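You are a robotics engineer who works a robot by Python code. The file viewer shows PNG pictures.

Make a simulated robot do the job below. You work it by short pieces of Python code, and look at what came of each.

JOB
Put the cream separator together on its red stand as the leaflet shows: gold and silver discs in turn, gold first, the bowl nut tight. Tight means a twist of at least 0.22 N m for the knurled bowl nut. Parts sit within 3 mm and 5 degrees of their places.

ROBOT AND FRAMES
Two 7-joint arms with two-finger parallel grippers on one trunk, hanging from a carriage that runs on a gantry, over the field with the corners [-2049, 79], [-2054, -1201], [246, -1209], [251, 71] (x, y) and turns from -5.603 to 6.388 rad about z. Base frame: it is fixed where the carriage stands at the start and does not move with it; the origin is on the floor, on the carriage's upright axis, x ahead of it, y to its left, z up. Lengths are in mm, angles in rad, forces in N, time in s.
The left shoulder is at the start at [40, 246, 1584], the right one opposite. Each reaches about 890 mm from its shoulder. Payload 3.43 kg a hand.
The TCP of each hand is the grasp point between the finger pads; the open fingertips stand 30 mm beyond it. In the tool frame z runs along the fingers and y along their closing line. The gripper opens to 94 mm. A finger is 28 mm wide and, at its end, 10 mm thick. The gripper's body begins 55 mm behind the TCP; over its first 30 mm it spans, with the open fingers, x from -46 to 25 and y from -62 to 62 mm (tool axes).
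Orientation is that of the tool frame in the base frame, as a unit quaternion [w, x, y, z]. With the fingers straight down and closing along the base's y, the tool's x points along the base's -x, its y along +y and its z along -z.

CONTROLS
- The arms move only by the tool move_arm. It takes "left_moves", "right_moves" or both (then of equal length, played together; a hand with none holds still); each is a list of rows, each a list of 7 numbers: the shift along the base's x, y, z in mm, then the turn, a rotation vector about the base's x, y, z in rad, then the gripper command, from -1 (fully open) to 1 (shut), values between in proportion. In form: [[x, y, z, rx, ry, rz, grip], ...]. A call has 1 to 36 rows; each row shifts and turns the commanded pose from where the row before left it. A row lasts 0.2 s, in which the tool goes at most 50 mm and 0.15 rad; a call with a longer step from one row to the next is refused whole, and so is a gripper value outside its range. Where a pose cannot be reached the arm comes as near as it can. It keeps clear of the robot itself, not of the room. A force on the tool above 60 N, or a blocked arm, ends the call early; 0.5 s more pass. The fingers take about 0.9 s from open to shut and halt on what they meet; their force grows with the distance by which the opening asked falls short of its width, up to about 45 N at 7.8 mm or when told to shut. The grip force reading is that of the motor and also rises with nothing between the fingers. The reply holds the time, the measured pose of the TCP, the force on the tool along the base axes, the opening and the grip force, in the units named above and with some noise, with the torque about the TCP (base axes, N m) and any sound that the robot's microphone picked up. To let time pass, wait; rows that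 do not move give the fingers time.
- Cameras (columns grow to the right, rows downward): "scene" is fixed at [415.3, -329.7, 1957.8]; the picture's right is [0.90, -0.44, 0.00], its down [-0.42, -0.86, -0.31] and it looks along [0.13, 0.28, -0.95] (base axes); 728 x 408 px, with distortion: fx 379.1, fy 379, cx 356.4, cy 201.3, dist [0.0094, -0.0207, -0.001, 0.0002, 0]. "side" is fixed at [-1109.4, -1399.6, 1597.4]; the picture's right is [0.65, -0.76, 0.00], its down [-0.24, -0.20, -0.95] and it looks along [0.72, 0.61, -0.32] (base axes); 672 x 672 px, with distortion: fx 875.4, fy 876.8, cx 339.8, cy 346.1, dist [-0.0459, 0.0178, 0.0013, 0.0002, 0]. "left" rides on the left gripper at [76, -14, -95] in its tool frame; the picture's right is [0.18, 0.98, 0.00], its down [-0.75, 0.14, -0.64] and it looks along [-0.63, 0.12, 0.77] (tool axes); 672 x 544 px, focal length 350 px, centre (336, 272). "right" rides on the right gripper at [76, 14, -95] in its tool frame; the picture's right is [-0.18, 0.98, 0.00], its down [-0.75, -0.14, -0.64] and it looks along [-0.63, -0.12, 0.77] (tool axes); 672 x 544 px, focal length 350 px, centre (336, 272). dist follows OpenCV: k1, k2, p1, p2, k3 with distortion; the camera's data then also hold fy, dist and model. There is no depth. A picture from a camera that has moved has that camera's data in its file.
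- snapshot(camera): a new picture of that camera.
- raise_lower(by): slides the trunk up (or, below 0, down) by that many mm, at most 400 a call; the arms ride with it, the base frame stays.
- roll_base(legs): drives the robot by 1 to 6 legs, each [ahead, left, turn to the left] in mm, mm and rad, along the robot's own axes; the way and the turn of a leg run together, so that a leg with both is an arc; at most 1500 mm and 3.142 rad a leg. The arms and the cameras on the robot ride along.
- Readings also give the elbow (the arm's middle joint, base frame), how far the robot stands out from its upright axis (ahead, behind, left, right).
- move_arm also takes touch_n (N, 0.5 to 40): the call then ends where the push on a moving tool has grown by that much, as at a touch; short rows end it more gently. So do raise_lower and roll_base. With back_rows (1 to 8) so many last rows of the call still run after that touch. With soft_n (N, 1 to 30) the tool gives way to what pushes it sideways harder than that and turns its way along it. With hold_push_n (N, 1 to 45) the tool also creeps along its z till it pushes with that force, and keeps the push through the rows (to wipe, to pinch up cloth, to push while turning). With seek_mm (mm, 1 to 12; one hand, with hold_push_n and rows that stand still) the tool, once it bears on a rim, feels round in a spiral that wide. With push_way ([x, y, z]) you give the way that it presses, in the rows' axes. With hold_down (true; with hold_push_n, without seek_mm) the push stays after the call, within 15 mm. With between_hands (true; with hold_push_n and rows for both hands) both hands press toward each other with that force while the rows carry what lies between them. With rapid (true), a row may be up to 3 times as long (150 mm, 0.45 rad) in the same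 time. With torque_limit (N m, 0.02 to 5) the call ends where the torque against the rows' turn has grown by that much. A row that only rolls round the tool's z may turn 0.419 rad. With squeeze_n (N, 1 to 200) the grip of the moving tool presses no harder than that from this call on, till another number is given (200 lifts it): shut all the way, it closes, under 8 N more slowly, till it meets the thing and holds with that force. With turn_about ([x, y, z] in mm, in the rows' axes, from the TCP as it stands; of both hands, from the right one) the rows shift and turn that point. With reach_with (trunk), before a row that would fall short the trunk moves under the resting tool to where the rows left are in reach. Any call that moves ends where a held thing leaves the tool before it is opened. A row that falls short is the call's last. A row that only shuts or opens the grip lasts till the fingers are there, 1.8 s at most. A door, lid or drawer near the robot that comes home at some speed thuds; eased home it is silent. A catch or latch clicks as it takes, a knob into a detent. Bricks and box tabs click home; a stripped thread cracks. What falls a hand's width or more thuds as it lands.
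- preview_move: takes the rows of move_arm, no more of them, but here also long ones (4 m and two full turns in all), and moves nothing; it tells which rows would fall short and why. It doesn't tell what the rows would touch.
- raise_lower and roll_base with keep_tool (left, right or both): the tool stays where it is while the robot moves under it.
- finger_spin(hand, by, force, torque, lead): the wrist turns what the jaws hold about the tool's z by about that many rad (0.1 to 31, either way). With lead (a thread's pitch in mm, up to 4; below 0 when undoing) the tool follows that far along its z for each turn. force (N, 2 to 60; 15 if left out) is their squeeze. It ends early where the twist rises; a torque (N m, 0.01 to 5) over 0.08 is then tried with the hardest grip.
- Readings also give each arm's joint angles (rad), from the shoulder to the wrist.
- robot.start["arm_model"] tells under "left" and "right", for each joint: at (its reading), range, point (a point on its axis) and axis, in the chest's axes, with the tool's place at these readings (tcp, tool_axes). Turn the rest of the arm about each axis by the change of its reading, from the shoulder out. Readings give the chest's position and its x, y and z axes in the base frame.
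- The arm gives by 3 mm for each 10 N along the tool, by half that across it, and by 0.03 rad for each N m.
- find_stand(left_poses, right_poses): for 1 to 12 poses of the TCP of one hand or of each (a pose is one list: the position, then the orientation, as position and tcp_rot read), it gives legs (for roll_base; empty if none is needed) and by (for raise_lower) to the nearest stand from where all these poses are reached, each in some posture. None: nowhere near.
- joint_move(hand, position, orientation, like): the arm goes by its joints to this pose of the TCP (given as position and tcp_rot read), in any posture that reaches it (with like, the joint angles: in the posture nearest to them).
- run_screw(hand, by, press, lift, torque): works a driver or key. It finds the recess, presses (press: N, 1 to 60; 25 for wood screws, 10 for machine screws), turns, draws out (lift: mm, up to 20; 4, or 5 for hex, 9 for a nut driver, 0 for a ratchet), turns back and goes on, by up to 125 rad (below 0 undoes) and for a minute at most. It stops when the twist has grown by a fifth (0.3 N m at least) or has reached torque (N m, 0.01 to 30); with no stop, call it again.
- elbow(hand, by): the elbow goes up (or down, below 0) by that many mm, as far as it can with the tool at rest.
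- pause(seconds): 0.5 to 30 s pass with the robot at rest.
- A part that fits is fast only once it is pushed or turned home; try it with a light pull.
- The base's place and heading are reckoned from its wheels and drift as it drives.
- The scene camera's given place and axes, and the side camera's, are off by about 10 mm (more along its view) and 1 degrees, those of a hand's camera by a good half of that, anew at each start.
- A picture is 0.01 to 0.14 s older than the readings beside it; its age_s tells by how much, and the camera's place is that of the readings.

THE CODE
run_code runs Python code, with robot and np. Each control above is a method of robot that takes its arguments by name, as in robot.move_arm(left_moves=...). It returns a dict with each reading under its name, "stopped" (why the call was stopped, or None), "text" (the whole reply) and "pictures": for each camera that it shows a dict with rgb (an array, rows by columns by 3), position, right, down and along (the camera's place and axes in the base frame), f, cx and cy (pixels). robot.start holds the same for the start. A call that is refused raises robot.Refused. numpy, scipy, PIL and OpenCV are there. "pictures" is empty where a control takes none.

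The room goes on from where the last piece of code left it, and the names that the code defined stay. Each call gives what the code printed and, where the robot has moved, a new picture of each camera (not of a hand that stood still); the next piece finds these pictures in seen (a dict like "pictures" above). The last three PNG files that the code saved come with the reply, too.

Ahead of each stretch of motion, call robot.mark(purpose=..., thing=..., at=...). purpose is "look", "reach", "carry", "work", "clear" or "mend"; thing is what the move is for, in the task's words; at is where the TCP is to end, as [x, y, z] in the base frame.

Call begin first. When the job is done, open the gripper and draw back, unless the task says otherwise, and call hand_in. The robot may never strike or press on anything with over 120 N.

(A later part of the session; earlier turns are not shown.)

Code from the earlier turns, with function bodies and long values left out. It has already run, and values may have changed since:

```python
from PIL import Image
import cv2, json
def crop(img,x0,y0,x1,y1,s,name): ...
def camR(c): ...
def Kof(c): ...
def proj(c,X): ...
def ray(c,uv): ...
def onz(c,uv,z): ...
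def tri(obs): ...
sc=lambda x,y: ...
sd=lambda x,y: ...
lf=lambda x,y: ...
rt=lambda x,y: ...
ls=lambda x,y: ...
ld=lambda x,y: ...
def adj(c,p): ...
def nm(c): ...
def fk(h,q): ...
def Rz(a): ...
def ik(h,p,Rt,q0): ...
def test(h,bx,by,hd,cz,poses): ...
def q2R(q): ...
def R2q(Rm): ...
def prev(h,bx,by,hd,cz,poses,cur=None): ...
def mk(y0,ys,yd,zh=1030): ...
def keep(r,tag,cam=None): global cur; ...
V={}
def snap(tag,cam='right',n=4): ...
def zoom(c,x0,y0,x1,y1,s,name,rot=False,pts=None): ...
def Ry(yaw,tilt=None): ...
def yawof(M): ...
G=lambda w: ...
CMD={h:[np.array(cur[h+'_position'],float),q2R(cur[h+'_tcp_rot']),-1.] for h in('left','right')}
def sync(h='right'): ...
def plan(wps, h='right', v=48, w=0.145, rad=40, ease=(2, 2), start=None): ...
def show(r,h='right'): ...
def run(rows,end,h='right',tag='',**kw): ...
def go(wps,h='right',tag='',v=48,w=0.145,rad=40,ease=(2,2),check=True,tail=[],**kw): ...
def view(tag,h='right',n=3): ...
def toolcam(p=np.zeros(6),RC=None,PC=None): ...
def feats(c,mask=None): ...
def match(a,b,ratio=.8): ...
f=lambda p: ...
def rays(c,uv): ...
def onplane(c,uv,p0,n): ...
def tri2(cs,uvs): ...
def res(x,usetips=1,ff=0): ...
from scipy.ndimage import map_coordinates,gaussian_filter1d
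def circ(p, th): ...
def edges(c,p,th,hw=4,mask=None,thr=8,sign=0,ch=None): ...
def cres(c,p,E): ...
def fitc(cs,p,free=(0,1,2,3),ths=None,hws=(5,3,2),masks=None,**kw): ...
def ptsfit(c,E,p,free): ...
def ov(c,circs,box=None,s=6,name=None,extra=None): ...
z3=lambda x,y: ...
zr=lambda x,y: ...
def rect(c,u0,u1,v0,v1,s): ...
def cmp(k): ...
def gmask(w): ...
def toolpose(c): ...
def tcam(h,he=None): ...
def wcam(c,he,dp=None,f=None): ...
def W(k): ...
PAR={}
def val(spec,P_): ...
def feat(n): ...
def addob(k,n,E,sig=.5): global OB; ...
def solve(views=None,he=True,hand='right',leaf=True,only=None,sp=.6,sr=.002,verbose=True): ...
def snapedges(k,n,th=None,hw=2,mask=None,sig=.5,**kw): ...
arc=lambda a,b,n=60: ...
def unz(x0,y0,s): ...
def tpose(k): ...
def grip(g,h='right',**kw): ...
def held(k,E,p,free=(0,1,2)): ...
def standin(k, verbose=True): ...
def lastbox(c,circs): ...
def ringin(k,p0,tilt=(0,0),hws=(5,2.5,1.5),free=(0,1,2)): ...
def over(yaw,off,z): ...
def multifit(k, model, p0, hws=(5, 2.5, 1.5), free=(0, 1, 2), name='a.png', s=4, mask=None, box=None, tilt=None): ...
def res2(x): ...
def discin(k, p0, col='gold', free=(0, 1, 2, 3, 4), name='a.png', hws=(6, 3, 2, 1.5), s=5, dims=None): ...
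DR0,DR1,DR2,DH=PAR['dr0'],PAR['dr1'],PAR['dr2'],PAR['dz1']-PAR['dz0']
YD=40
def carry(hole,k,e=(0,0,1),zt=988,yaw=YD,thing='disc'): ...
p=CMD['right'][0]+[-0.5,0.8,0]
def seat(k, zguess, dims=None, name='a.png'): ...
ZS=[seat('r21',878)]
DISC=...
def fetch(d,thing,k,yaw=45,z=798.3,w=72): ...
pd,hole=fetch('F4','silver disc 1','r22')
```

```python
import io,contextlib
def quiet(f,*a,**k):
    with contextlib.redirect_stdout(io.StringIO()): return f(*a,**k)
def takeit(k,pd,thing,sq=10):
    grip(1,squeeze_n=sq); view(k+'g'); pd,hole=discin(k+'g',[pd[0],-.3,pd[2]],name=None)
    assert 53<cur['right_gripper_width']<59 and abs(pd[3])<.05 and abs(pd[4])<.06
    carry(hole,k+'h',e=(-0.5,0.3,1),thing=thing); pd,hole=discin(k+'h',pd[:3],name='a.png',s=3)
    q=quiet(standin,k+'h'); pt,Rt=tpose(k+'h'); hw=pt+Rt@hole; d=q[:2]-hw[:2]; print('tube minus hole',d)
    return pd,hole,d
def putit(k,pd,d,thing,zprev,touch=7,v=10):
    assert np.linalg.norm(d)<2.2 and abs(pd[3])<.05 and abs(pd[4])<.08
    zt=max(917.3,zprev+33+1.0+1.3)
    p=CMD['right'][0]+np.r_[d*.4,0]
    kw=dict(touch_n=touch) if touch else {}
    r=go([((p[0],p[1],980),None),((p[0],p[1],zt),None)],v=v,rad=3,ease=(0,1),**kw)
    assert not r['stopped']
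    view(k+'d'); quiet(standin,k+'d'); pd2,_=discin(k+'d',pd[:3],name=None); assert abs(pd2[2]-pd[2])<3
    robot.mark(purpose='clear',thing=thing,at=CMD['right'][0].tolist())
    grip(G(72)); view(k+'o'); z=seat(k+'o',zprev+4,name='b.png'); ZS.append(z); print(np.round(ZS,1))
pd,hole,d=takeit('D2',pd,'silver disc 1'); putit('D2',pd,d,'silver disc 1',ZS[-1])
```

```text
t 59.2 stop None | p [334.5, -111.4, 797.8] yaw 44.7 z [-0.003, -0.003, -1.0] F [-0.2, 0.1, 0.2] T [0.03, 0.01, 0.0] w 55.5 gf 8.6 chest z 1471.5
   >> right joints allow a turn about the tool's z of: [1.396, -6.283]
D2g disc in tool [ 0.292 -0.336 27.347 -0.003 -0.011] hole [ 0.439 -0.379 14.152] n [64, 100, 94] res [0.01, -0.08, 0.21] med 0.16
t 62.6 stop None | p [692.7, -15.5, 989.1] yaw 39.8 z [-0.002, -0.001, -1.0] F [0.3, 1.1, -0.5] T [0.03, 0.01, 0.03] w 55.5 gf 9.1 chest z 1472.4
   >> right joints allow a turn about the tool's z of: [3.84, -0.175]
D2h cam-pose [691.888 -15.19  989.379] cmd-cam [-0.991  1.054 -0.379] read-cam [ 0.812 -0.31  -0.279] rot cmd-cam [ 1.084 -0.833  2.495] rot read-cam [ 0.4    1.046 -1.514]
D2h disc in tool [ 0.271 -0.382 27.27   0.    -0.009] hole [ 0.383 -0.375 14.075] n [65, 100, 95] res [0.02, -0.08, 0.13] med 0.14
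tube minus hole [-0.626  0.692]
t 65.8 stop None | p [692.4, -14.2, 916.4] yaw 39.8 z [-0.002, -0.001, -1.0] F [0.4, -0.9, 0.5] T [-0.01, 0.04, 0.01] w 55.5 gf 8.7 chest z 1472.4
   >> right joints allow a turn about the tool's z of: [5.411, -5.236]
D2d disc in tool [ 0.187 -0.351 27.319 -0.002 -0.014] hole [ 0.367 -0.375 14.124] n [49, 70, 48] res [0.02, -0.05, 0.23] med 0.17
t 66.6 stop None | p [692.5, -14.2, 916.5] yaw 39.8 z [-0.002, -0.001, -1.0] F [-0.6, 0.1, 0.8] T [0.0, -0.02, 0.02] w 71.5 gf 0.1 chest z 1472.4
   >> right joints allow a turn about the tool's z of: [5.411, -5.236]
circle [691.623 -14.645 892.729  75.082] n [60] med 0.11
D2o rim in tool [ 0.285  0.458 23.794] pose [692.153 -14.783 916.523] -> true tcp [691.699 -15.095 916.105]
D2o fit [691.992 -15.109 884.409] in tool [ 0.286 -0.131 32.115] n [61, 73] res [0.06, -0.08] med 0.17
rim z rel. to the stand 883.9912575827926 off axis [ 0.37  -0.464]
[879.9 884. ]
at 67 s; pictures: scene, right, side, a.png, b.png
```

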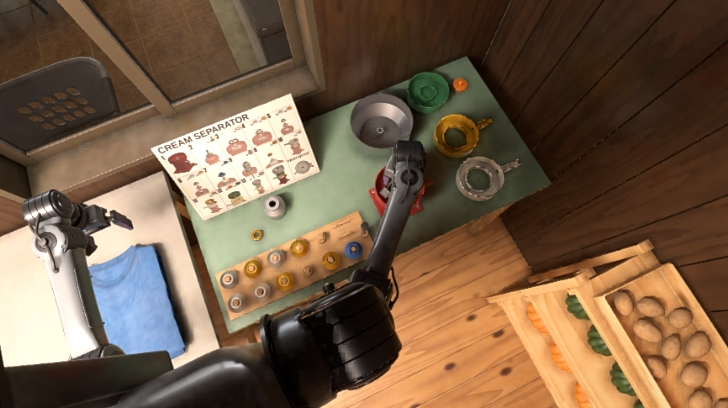

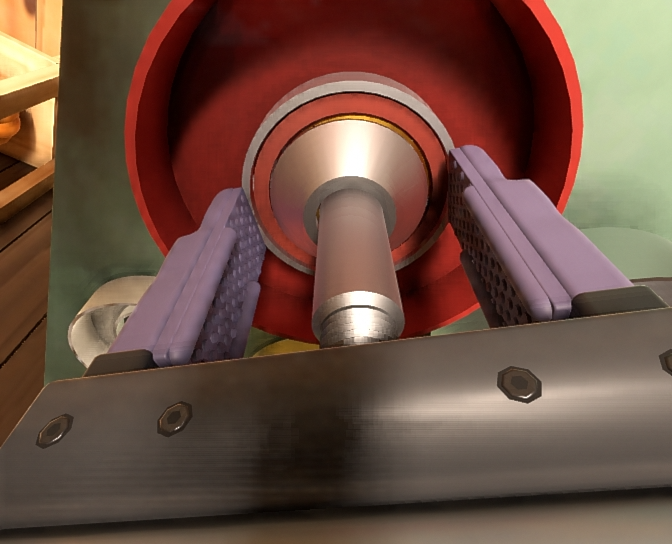

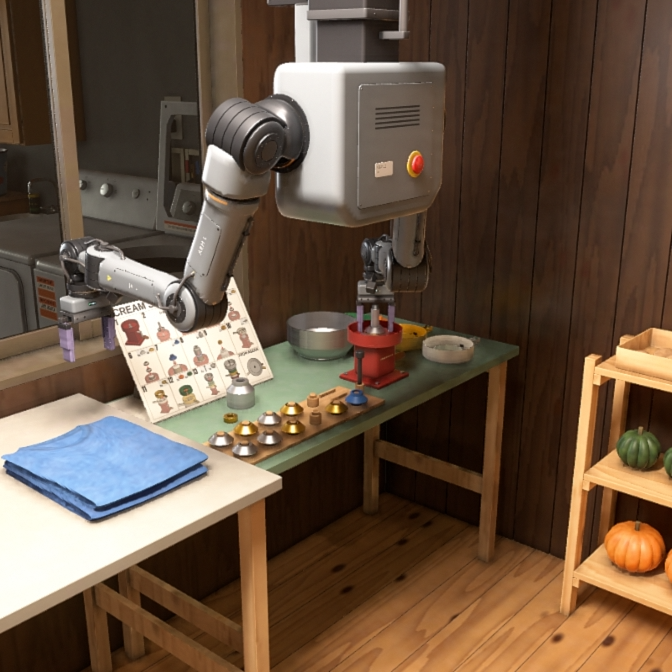

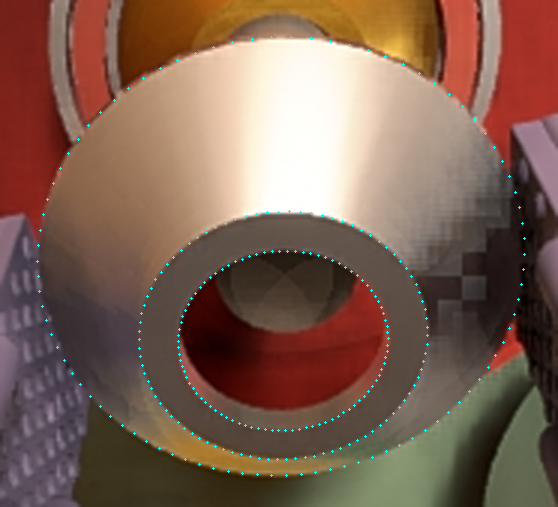

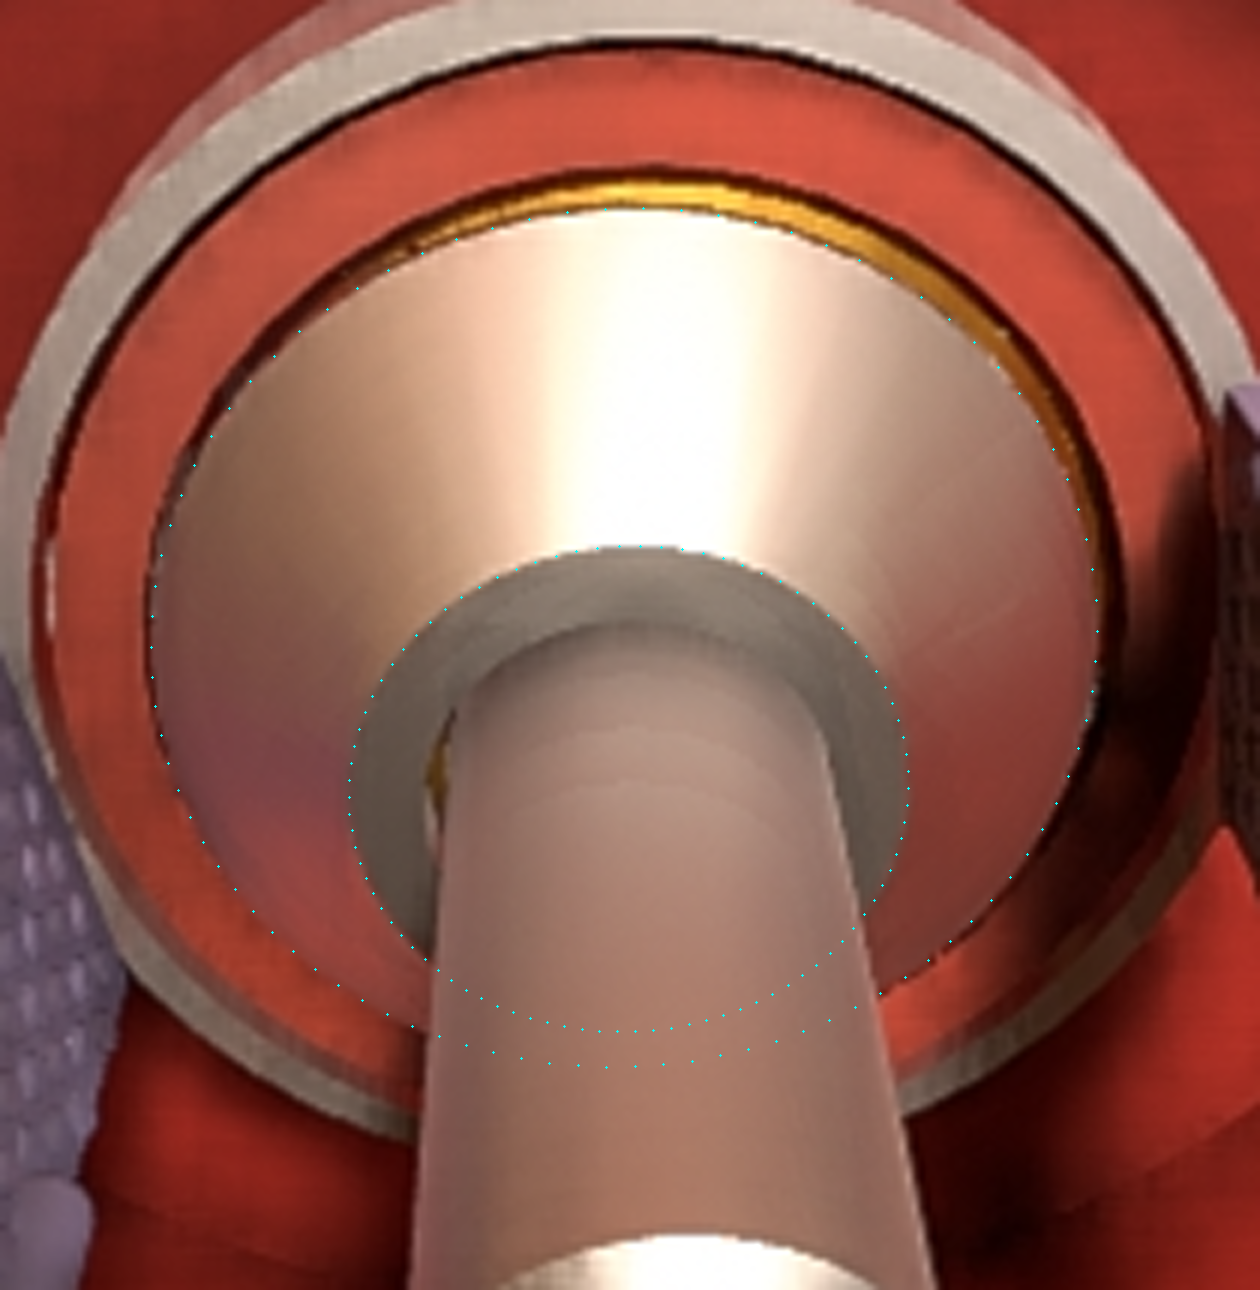

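```python
def takeit(k,pd,thing,sq=10):
    assert abs(pd[0])<4 and abs(pd[1])<2.6 and 24<pd[2]<30
    grip(1,squeeze_n=sq); view(k+'g'); pd,hole=discin(k+'g',[pd[0],-.3,pd[2]],name=None)
    assert 53<cur['right_gripper_width']<59 and abs(pd[3])<.05 and abs(pd[4])<.06
    carry(hole,k+'h',e=(-0.8,0.7,1),thing=thing); pd,hole=discin(k+'h',pd[:3],name='a.png',s=3)
    q=quiet(standin,k+'h'); pt,Rt=tpose(k+'h'); hw=pt+Rt@hole; d=q[:2]-hw[:2]; print('tube minus hole',d)
    return pd,hole,d
def cycle(n,dn,thing):
    k='D%d'%n; pd,hole=fetch(dn,thing,k+'f'); pd,hole,d=takeit(k,pd,thing)
    putit(k,pd,d,thing,ZS[-1],touch=0 if np.linalg.norm(d)<1.3 else 7,v=13 if np.linalg.norm(d)<1.3 else 10)
    Image.fromarray(np.hstack([V[k+a]['rgb'][40:360,200:500] for a in 'fho'])).save('a.png')
def show(r,h='right'):
    M=q2R(r[h+'_tcp_rot'])
    print('t',r['time'],'stop',r['stopped'],'| p',r[h+'_position'],'yaw %.1f'%yawof(M),'z',M[:,2].round(3).tolist(),'F',r[h+'_force'],'T',r[h+'_wrist_torque'],'w',r[h+'_gripper_width'],'gf',r[h+'_grasp_force'],'chest z',r['chest position'][2])
    known=('time','left_','right_','trunk travel','robot x','stands out','chest ','right joints allow','left joints allow','stopped in')
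    for l in r['text'].split('\n'):
        if not l.startswith(known): print('   >>',l)
cycle(3,'F5','gold disc 2')
```

```text
t 69.7 stop None | p [413.8, -112.1, 797.6] yaw 44.8 z [-0.001, -0.007, -1.0] F [-0.1, 0.0, -0.5] T [0.0, 0.0, -0.03] w 71.5 gf 0.1 chest z 1472.1
D3f cam-pose [ 413.868 -112.073  798.064] cmd-cam [-1.368 -0.227  0.236] read-cam [-0.068 -0.027 -0.464] rot cmd-cam [ 7.154 -0.372  3.157] rot read-cam [ 0.078  1.028 -0.051]
D3f disc in tool [ 0.985  0.839 27.433 -0.004 -0.012] hole [ 1.139  0.786 14.238] n [99, 100, 100] res [0.02, -0.12, 0.22] med 0.16
t 71.2 stop None | p [413.8, -112.2, 797.5] yaw 44.8 z [-0.001, -0.007, -1.0] F [-1.4, 0.2, -0.1] T [0.01, -0.01, 0.0] w 55.5 gf 8.7 chest z 1472.1
D3g disc in tool [ 0.989 -0.356 27.543 -0.003 -0.013] hole [ 1.161 -0.396 14.348] n [65, 100, 93] res [-0.03, -0.1, 0.21] med 0.16
t 74.3 stop None | p [692.9, -14.7, 987.7] yaw 39.7 z [-0.006, -0.006, -1.0] F [0.5, 0.3, 0.1] T [0.01, -0.03, 0.0] w 55.5 gf 9.1 chest z 1472.6
D3h cam-pose [692.355 -13.987 987.263] cmd-cam [-1.215  0.729  1.737] read-cam [ 0.545 -0.713  0.437] rot cmd-cam [ 5.75  -6.697  4.765] rot read-cam [-0.743 -0.549  0.08 ]
D3h disc in tool [ 1.087 -0.387 31.214  0.003 -0.013] hole [ 1.26  -0.351 18.019] n [68, 94, 97] res [-0.01, -0.08, 0.16] med 0.13
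tube minus hole [-0.483 -0.254]
t 76.0 stop None | p [692.0, -12.7, 920.2] yaw 39.8 z [-0.004, -0.006, -1.0] F [-0.1, 0.2, 0.4] T [-0.02, 0.03, 0.0] w 55.5 gf 9.2 chest z 1472.6
D3d disc in tool [ 1.091 -0.341 31.207 -0.002 -0.017] hole [ 1.312 -0.37  18.013] n [46, 70, 56] res [0.1, -0.1, 0.17] med 0.18
t 76.7 stop None | p [692.1, -12.7, 920.2] yaw 39.8 z [-0.004, -0.006, -1.0] F [-0.2, -0.1, -0.1] T [0.0, -0.01, -0.02] w 71.8 gf 0.0 chest z 1472.6
circle [690.394 -13.837 892.649  75.082] n [59] med 0.13
D3o rim in tool [ 1.145 -0.375 26.84 ] pose [691.16  -12.667 919.479] -> true tcp [691.934 -13.788 919.141]
D3o fit [690.277 -13.959 888.372] in tool [ 1.283 -0.388 31.117] n [61, 73] res [-0.1, 0.03] med 0.15
rim z rel. to the stand 888.0347296277392 off axis [-0.117 -0.122]
[879.9 884.  888. ]
at 77 s; pictures: scene, right, side, b.png, a.png
```

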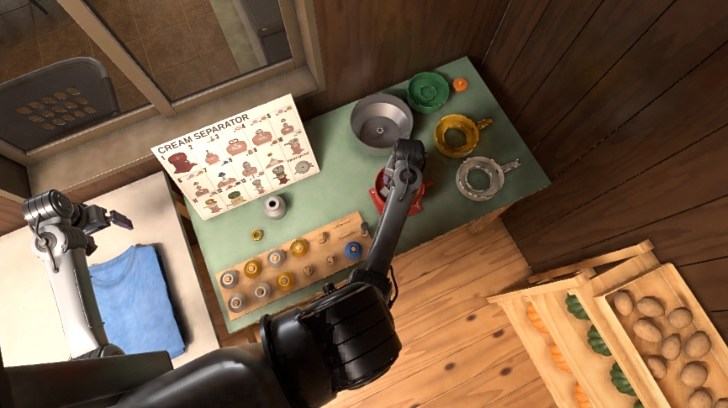

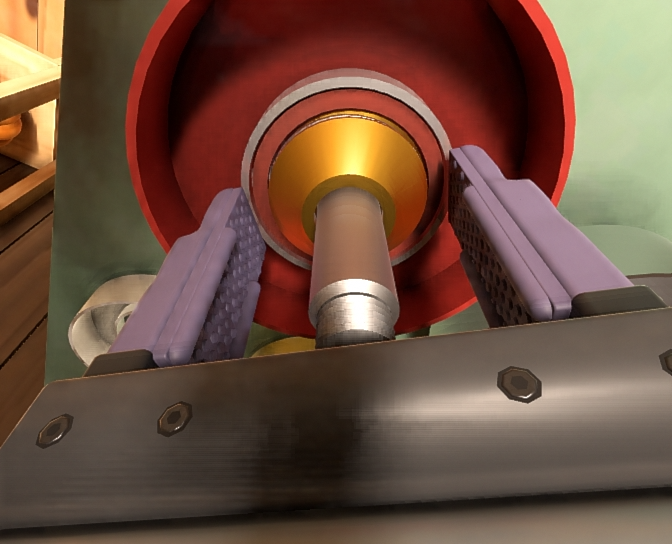

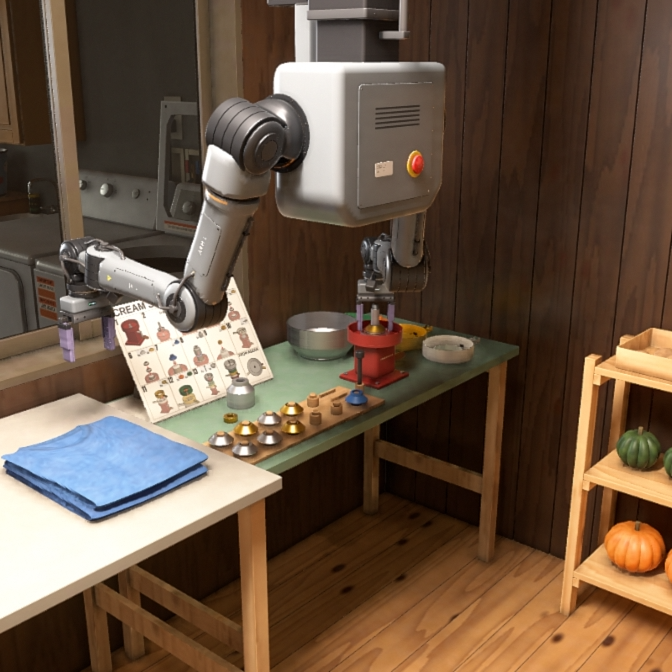

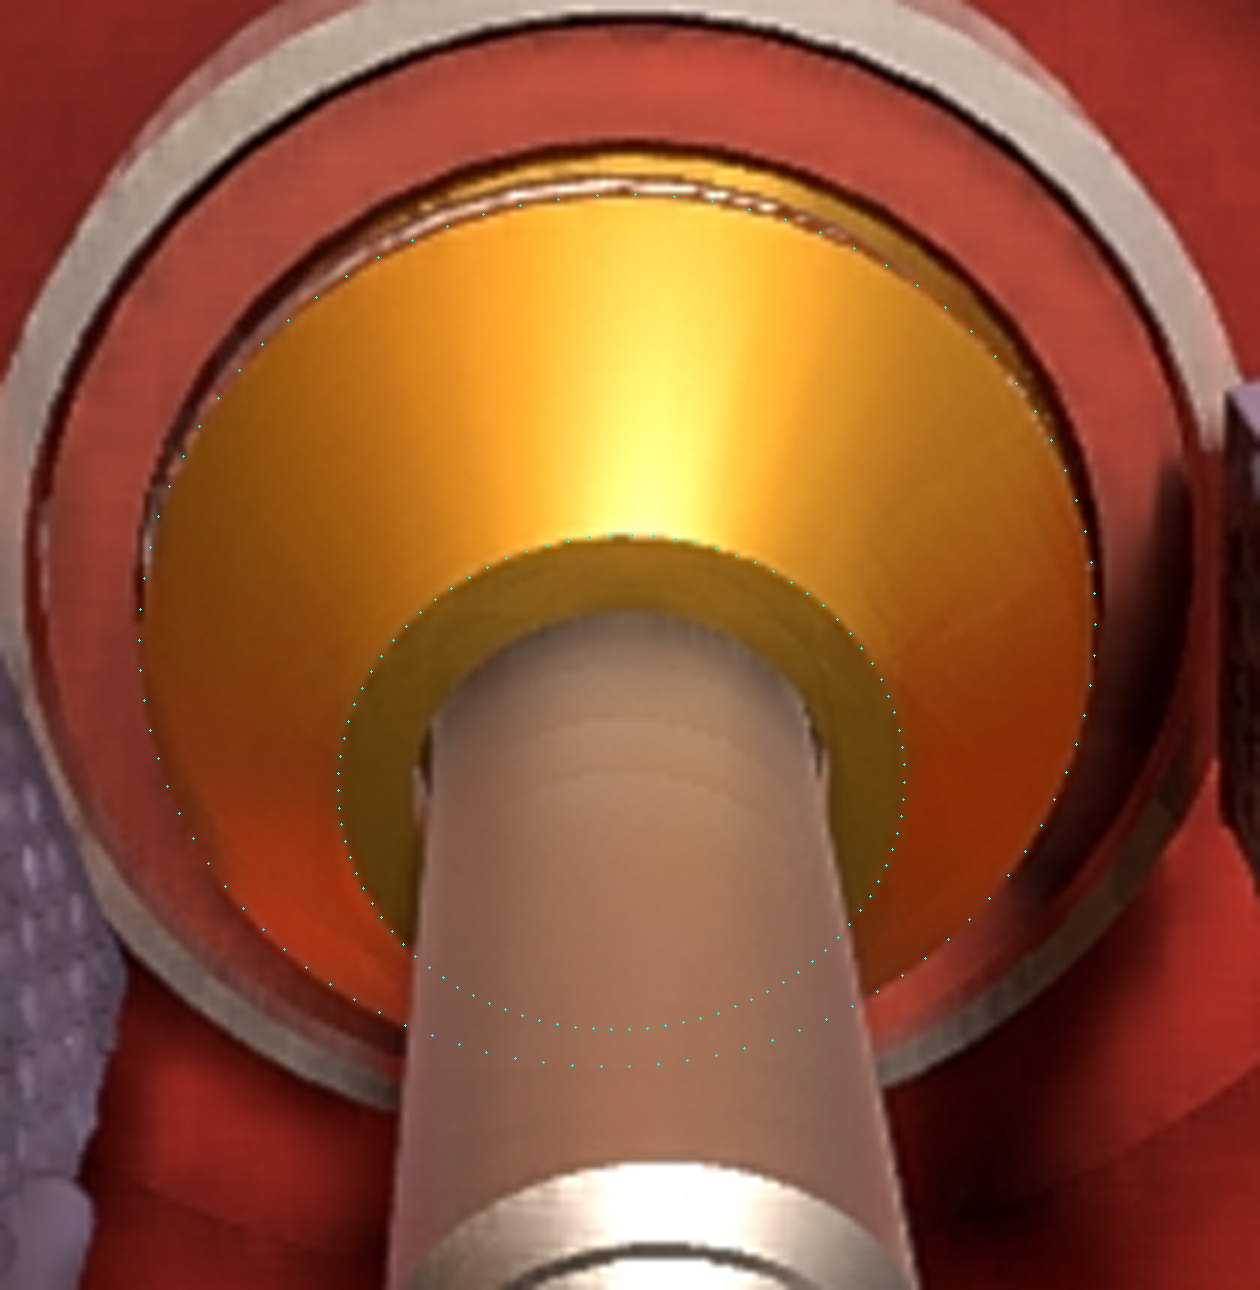

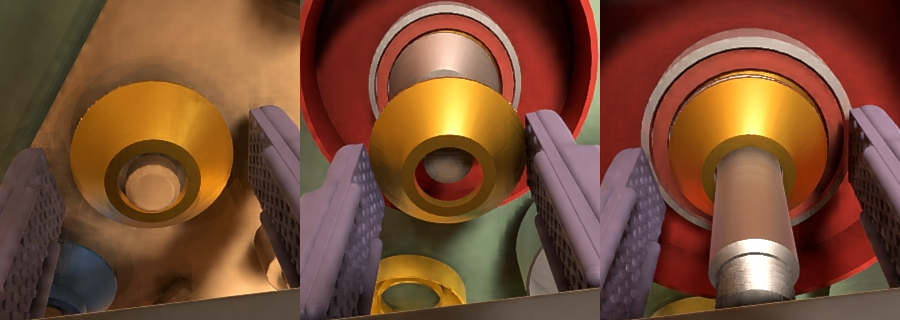

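```python
def carry(hole,k,e=(0,0,1),zt=988,yaw=YD,thing='disc'):
    p=CMD['right'][0]; tgt=over(yaw,hole[:2],zt)+e
    robot.mark(purpose='carry',thing=thing,at=over(yaw,hole[:2],ZS[-1]+35).tolist())
    mid=np.array([max(p[0]+60,500),p[1]+(tgt[1]-p[1])*.5,1015])
    go([(p+[0,0,90],None),(mid,Ry(yaw)),((tgt[0],tgt[1],1020),None),(tgt,None)],rad=[45,70,22],v=47,ease=(6,4)); view(k); cmp(k)
def takeit(k,pd,thing,sq=16):
    assert abs(pd[0])<4 and abs(pd[1])<2.6 and 21<pd[2]<28
    grip(1,squeeze_n=sq); view(k+'g'); pd,hole=discin(k+'g',[pd[0],-.3,pd[2]],name=None)
    assert 52<cur['right_gripper_width']<59 and abs(pd[3])<.05 and abs(pd[4])<.06
    carry(hole,k+'h',e=(-0.8,0.6,1),thing=thing); pd,hole=discin(k+'h',pd[:3],name='a.png',s=3)
    q=quiet(standin,k+'h'); pt,Rt=tpose(k+'h'); hw=pt+Rt@hole; d=q[:2]-hw[:2]; print('tube minus hole',d)
    return pd,hole,d
def cycle(n,dn,thing):
    k='D%d'%n; pd,hole=fetch(dn,thing,k+'f',z=795.3); pd,hole,d=takeit(k,pd,thing)
    putit(k,pd,d,thing,ZS[-1],touch=0 if np.linalg.norm(d)<1.3 else 7,v=13 if np.linalg.norm(d)<1.3 else 10)
    Image.fromarray(np.hstack([V[k+a]['rgb'][40:360,200:500] for a in 'fho'])).save('a.png')
cycle(4,'B3','silver disc 2')
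```

```text
t 80.4 stop None | p [255.5, -34.2, 793.6] yaw 44.7 z [0.002, -0.006, -1.0] F [-0.1, -0.1, 0.1] T [0.0, -0.04, -0.02] w 71.8 gf 0.1 chest z 1472.2
D4f cam-pose [255.898 -33.213 794.124] cmd-cam [0.402 0.013 1.176] read-cam [-0.398 -0.987 -0.524] rot cmd-cam [3.965 2.332 5.569] rot read-cam [-1.578  0.04  -0.249]
D4f disc in tool [ 0.097 -0.377 24.412 -0.001 -0.006] hole [ 0.179 -0.385 11.217] n [98, 100, 93] res [0.0, -0.08, 0.27] med 0.18
t 82.1 stop None | p [255.7, -34.4, 793.4] yaw 44.7 z [0.002, -0.006, -1.0] F [-0.9, 0.6, -0.5] T [0.0, 0.0, 0.0] w 55.8 gf 13.2 chest z 1472.2
D4g disc in tool [ 0.133 -0.318 24.14   0.001 -0.007] hole [ 0.221 -0.309 10.944] n [62, 100, 98] res [0.01, -0.09, 0.22] med 0.17
t 86.1 stop None | p [691.6, -13.0, 986.5] yaw 40.0 z [0.0, 0.0, -1.0] F [-0.4, 0.3, 0.7] T [-0.01, -0.01, 0.01] w 55.8 gf 13.4 chest z 1472.2
D4h cam-pose [691.701 -12.787 986.98 ] cmd-cam [-1.227 -1.243  2.02 ] read-cam [-0.101 -0.213 -0.48 ] rot cmd-cam [ 0.244  0.582 -0.216] rot read-cam [ 0.244  0.582 -0.464]
D4h disc in tool [-0.009 -0.364 24.222  0.004 -0.007] hole [ 0.083 -0.315 11.027] n [62, 99, 95] res [0.02, -0.08, 0.13] med 0.14
tube minus hole [-1.115 -1.452]
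t 89.1 stop None | p [690.2, -14.9, 921.1] yaw 40.0 z [0.0, 0.0, -1.0] F [-0.1, -0.1, 0.5] T [-0.01, -0.01, 0.0] w 55.8 gf 12.7 chest z 1472.2
D4d disc in tool [-0.09  -0.355 24.278  0.003 -0.012] hole [ 0.07  -0.319 11.083] n [46, 73, 49] res [-0.03, -0.06, 0.21] med 0.18
t 89.9 stop None | p [690.2, -14.9, 921.2] yaw 40.0 z [0.001, -0.002, -1.0] F [-0.5, 0.6, 0.8] T [0.02, 0.02, 0.0] w 71.3 gf 0.1 chest z 1472.2
circle [691.208 -14.303 891.677  75.082] n [60] med 0.12
D4o rim in tool [-0.589 -0.381 29.166] pose [690.482 -14.359 920.843] -> true tcp [690.442 -15.014 921.477]
D4o fit [691.07  -14.499 891.338] in tool [-0.357 -0.442 29.505] n [62, 73] res [0.08, -0.11] med 0.16
rim z rel. to the stand 891.9727401551762 off axis [-0.138 -0.196]
[879.9 884.  888.  892. ]
at 90 s; pictures: scene, side, b.png, a.png
```

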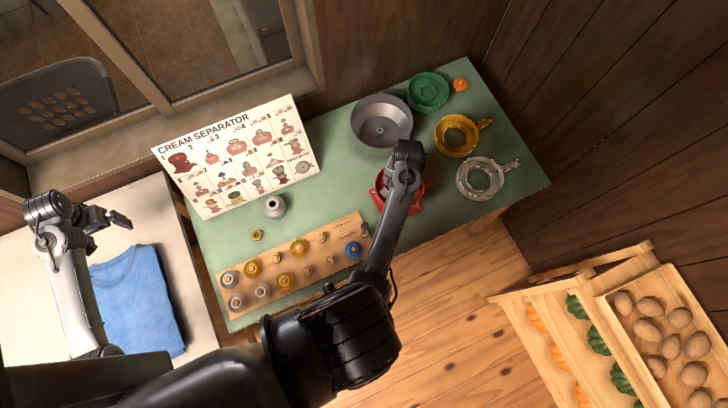

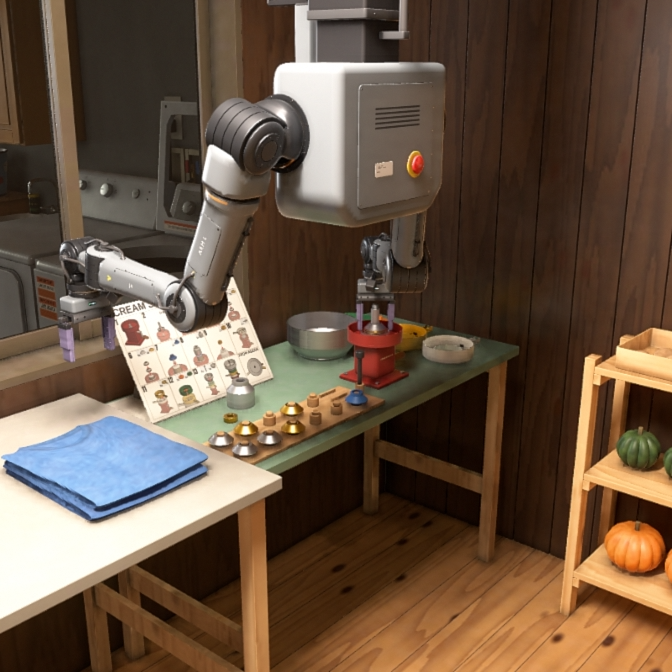

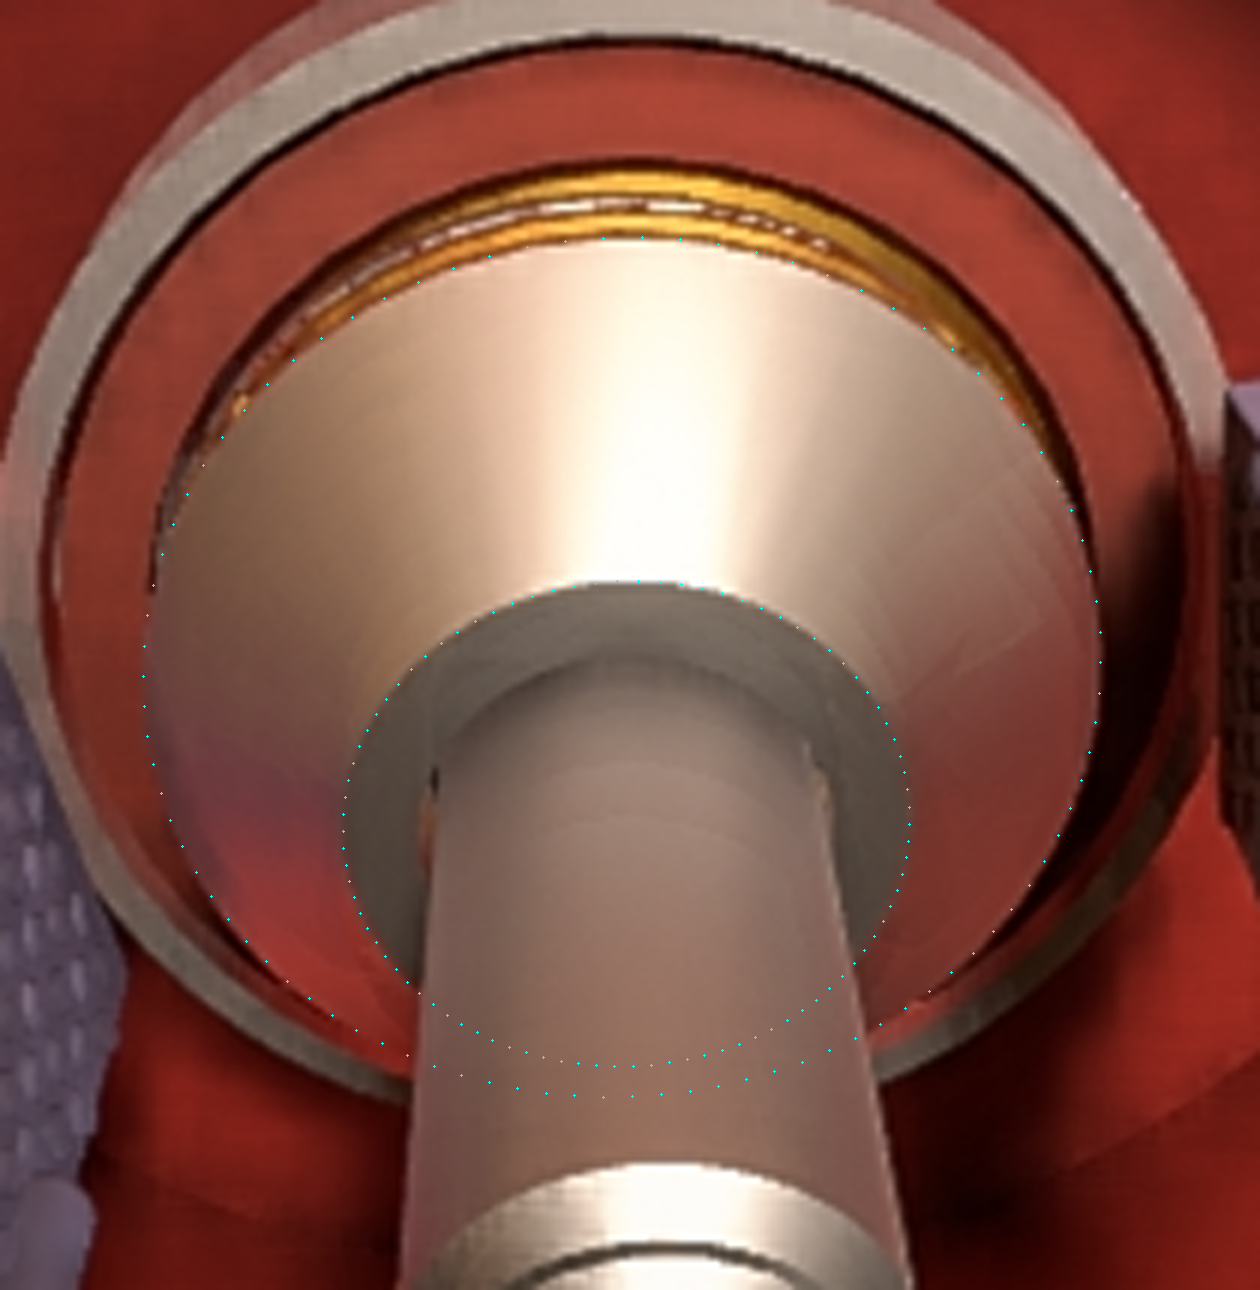

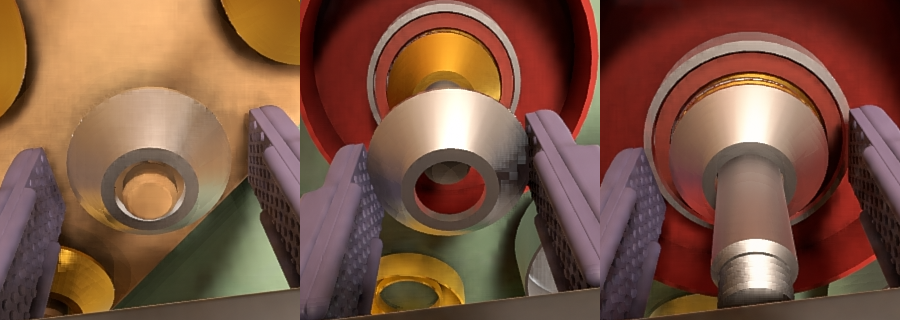

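```python
cycle(5,'B4','gold disc 3'); Image.open('a.png').save('c.png'); cycle(6,'F2','silver disc 3')
```

```text
t 93.2 stop None | p [335.2, -33.6, 792.5] yaw 44.7 z [-0.007, -0.003, -1.0] F [0.1, -0.3, -0.2] T [0.03, 0.02, 0.01] w 71.3 gf 0.1 chest z 1472.4
D5f cam-pose [335.448 -33.246 792.519] cmd-cam [-1.048 -0.154  2.781] read-cam [-0.248 -0.354 -0.019] rot cmd-cam [ 4.384 -6.174  4.396] rot read-cam [ 1.321  1.211 -1.426]
D5f disc in tool [ 1.213  0.089 22.423  0.003 -0.015] hole [1.404 0.125 9.229] n [97, 100, 94] res [-0.04, -0.05, 0.24] med 0.16
t 94.8 stop None | p [336.7, -31.5, 793.1] yaw 44.7 z [-0.007, -0.003, -1.0] F [-0.1, 0.4, -0.3] T [0.01, 0.0, 0.01] w 55.6 gf 12.9 chest z 1472.4
D5g disc in tool [ 2.129 -0.33  22.96   0.004 -0.015] hole [ 2.328 -0.279  9.765] n [63, 100, 98] res [-0.03, -0.09, 0.25] med 0.16
t 98.4 stop None | p [692.2, -14.7, 987.3] yaw 39.9 z [-0.005, -0.004, -1.0] F [0.7, -0.4, -0.7] T [0.01, 0.0, 0.03] w 55.6 gf 13.6 chest z 1472.1
D5h cam-pose [692.667 -13.707 986.947] cmd-cam [-0.558  1.01   2.053] read-cam [-0.467 -0.993  0.353] rot cmd-cam [ 3.474 -4.657  1.47 ] rot read-cam [-0.459  0.296 -0.657]
D5h disc in tool [ 2.068 -0.386 22.935  0.01  -0.014] hole [ 2.25  -0.256  9.74 ] n [64, 94, 98] res [-0.06, -0.07, 0.19] med 0.15
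tube minus hole [0.164 0.647]
t 100.0 stop None | p [693.9, -12.5, 925.9] yaw 39.9 z [-0.004, 0.001, -1.0] F [-1.1, -0.5, 0.4] T [-0.02, -0.03, 0.03] w 55.6 gf 12.9 chest z 1472.1
D5d disc in tool [ 2.053 -0.357 22.906  0.01  -0.014] hole [ 2.233 -0.224  9.712] n [48, 82, 58] res [0.03, -0.07, 0.26] med 0.31
t 100.8 stop None | p [693.9, -12.5, 925.8] yaw 39.9 z [-0.004, 0.001, -1.0] F [0.8, 0.0, 0.3] T [0.02, -0.04, -0.02] w 71.4 gf 0.1 chest z 1472.1
circle [691.022 -14.525 891.703  75.082] n [59] med 0.12
D5o rim in tool [ 3.447 -0.251 33.31 ] pose [693.639 -12.107 925.002] -> true tcp [693.785 -12.54  925.61 ]
D5o fit [691.574 -13.986 895.662] in tool [ 2.692 -0.183 29.349] n [60, 73] res [-0.3, 0.14] med 0.24
rim z rel. to the stand 896.2704875834813 off axis [0.551 0.538]
[879.9 884.  888.  892.  896.3]
t 104.6 stop None | p [180.7, -112.0, 793.4] yaw 44.7 z [0.003, -0.001, -1.0] F [-0.2, -0.5, 0.1] T [0.03, 0.0, 0.0] w 71.4 gf 0.1 chest z 1472.1
D6f cam-pose [ 179.813 -110.503  792.45 ] cmd-cam [-2.213 -0.997  2.85 ] read-cam [ 0.887 -1.497  0.95 ] rot cmd-cam [0.148 1.822 6.206] rot read-cam [-0.937 -0.788  0.389]
D6f disc in tool [ 0.444 -0.296 23.051 -0.002 -0.006] hole [ 0.528 -0.319  9.855] n [96, 100, 93] res [0.04, -0.11, 0.18] med 0.16
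t 106.6 stop None | p [179.6, -111.6, 794.1] yaw 44.9 z [0.001, -0.002, -1.0] F [0.3, 0.0, 0.8] T [0.0, -0.01, 0.01] w 55.7 gf 12.9 chest z 1472.1
D6g disc in tool [ 0.522 -0.347 23.178 -0.    -0.008] hole [ 0.63  -0.351  9.983] n [65, 100, 95] res [-0.01, -0.1, 0.2] med 0.17
t 110.8 stop None | p [691.1, -14.6, 985.3] yaw 40.0 z [-0.001, -0.003, -1.0] F [0.0, -0.7, 0.4] T [-0.01, 0.01, -0.02] w 55.7 gf 12.8 chest z 1472.2
D6h cam-pose [691.394 -14.064 985.764] cmd-cam [-0.632  0.33   3.236] read-cam [-0.294 -0.536 -0.464] rot cmd-cam [ 1.243 -0.413  0.583] rot read-cam [-1.319  0.782  0.335]
D6h disc in tool [ 0.486 -0.385 23.128  0.004 -0.005] hole [ 0.557 -0.337  9.932] n [63, 94, 96] res [0.01, -0.07, 0.16] med 0.13
tube minus hole [-0.554 -0.01 ]
t 112.2 stop None | p [692.8, -14.7, 929.3] yaw 40.0 z [0.001, -0.002, -1.0] F [-0.1, -0.4, 0.4] T [0.01, 0.01, -0.01] w 55.7 gf 13.4 chest z 1472.2
D6d disc in tool [ 0.419 -0.359 23.161  0.003 -0.009] hole [ 0.537 -0.323  9.965] n [56, 73, 63] res [-0.0, -0.04, 0.23] med 0.19
t 113.0 stop None | p [692.8, -14.8, 929.2] yaw 40.0 z [0.001, -0.002, -1.0] F [0.3, 0.2, 0.1] T [0.03, 0.01, -0.01] w 71.5 gf 0.0 chest z 1472.2
circle [691.551 -14.791 892.047  75.082] n [60] med 0.11
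D6o rim in tool [ 0.796  0.374 36.762] pose [692.385 -14.485 928.809] -> true tcp [692.002 -14.652 929.073]
D6o fit [692.41  -13.898 899.398] in tool [-0.428  0.493 29.409] n [60, 73] res [0.07, -0.11] med 0.17
rim z rel. to the stand 899.6629404325514 off axis [0.859 0.894]
[879.9 884.  888.  892.  896.3 899.7]
at 113 s; pictures: scene, right, side, c.png, b.png, a.png
```

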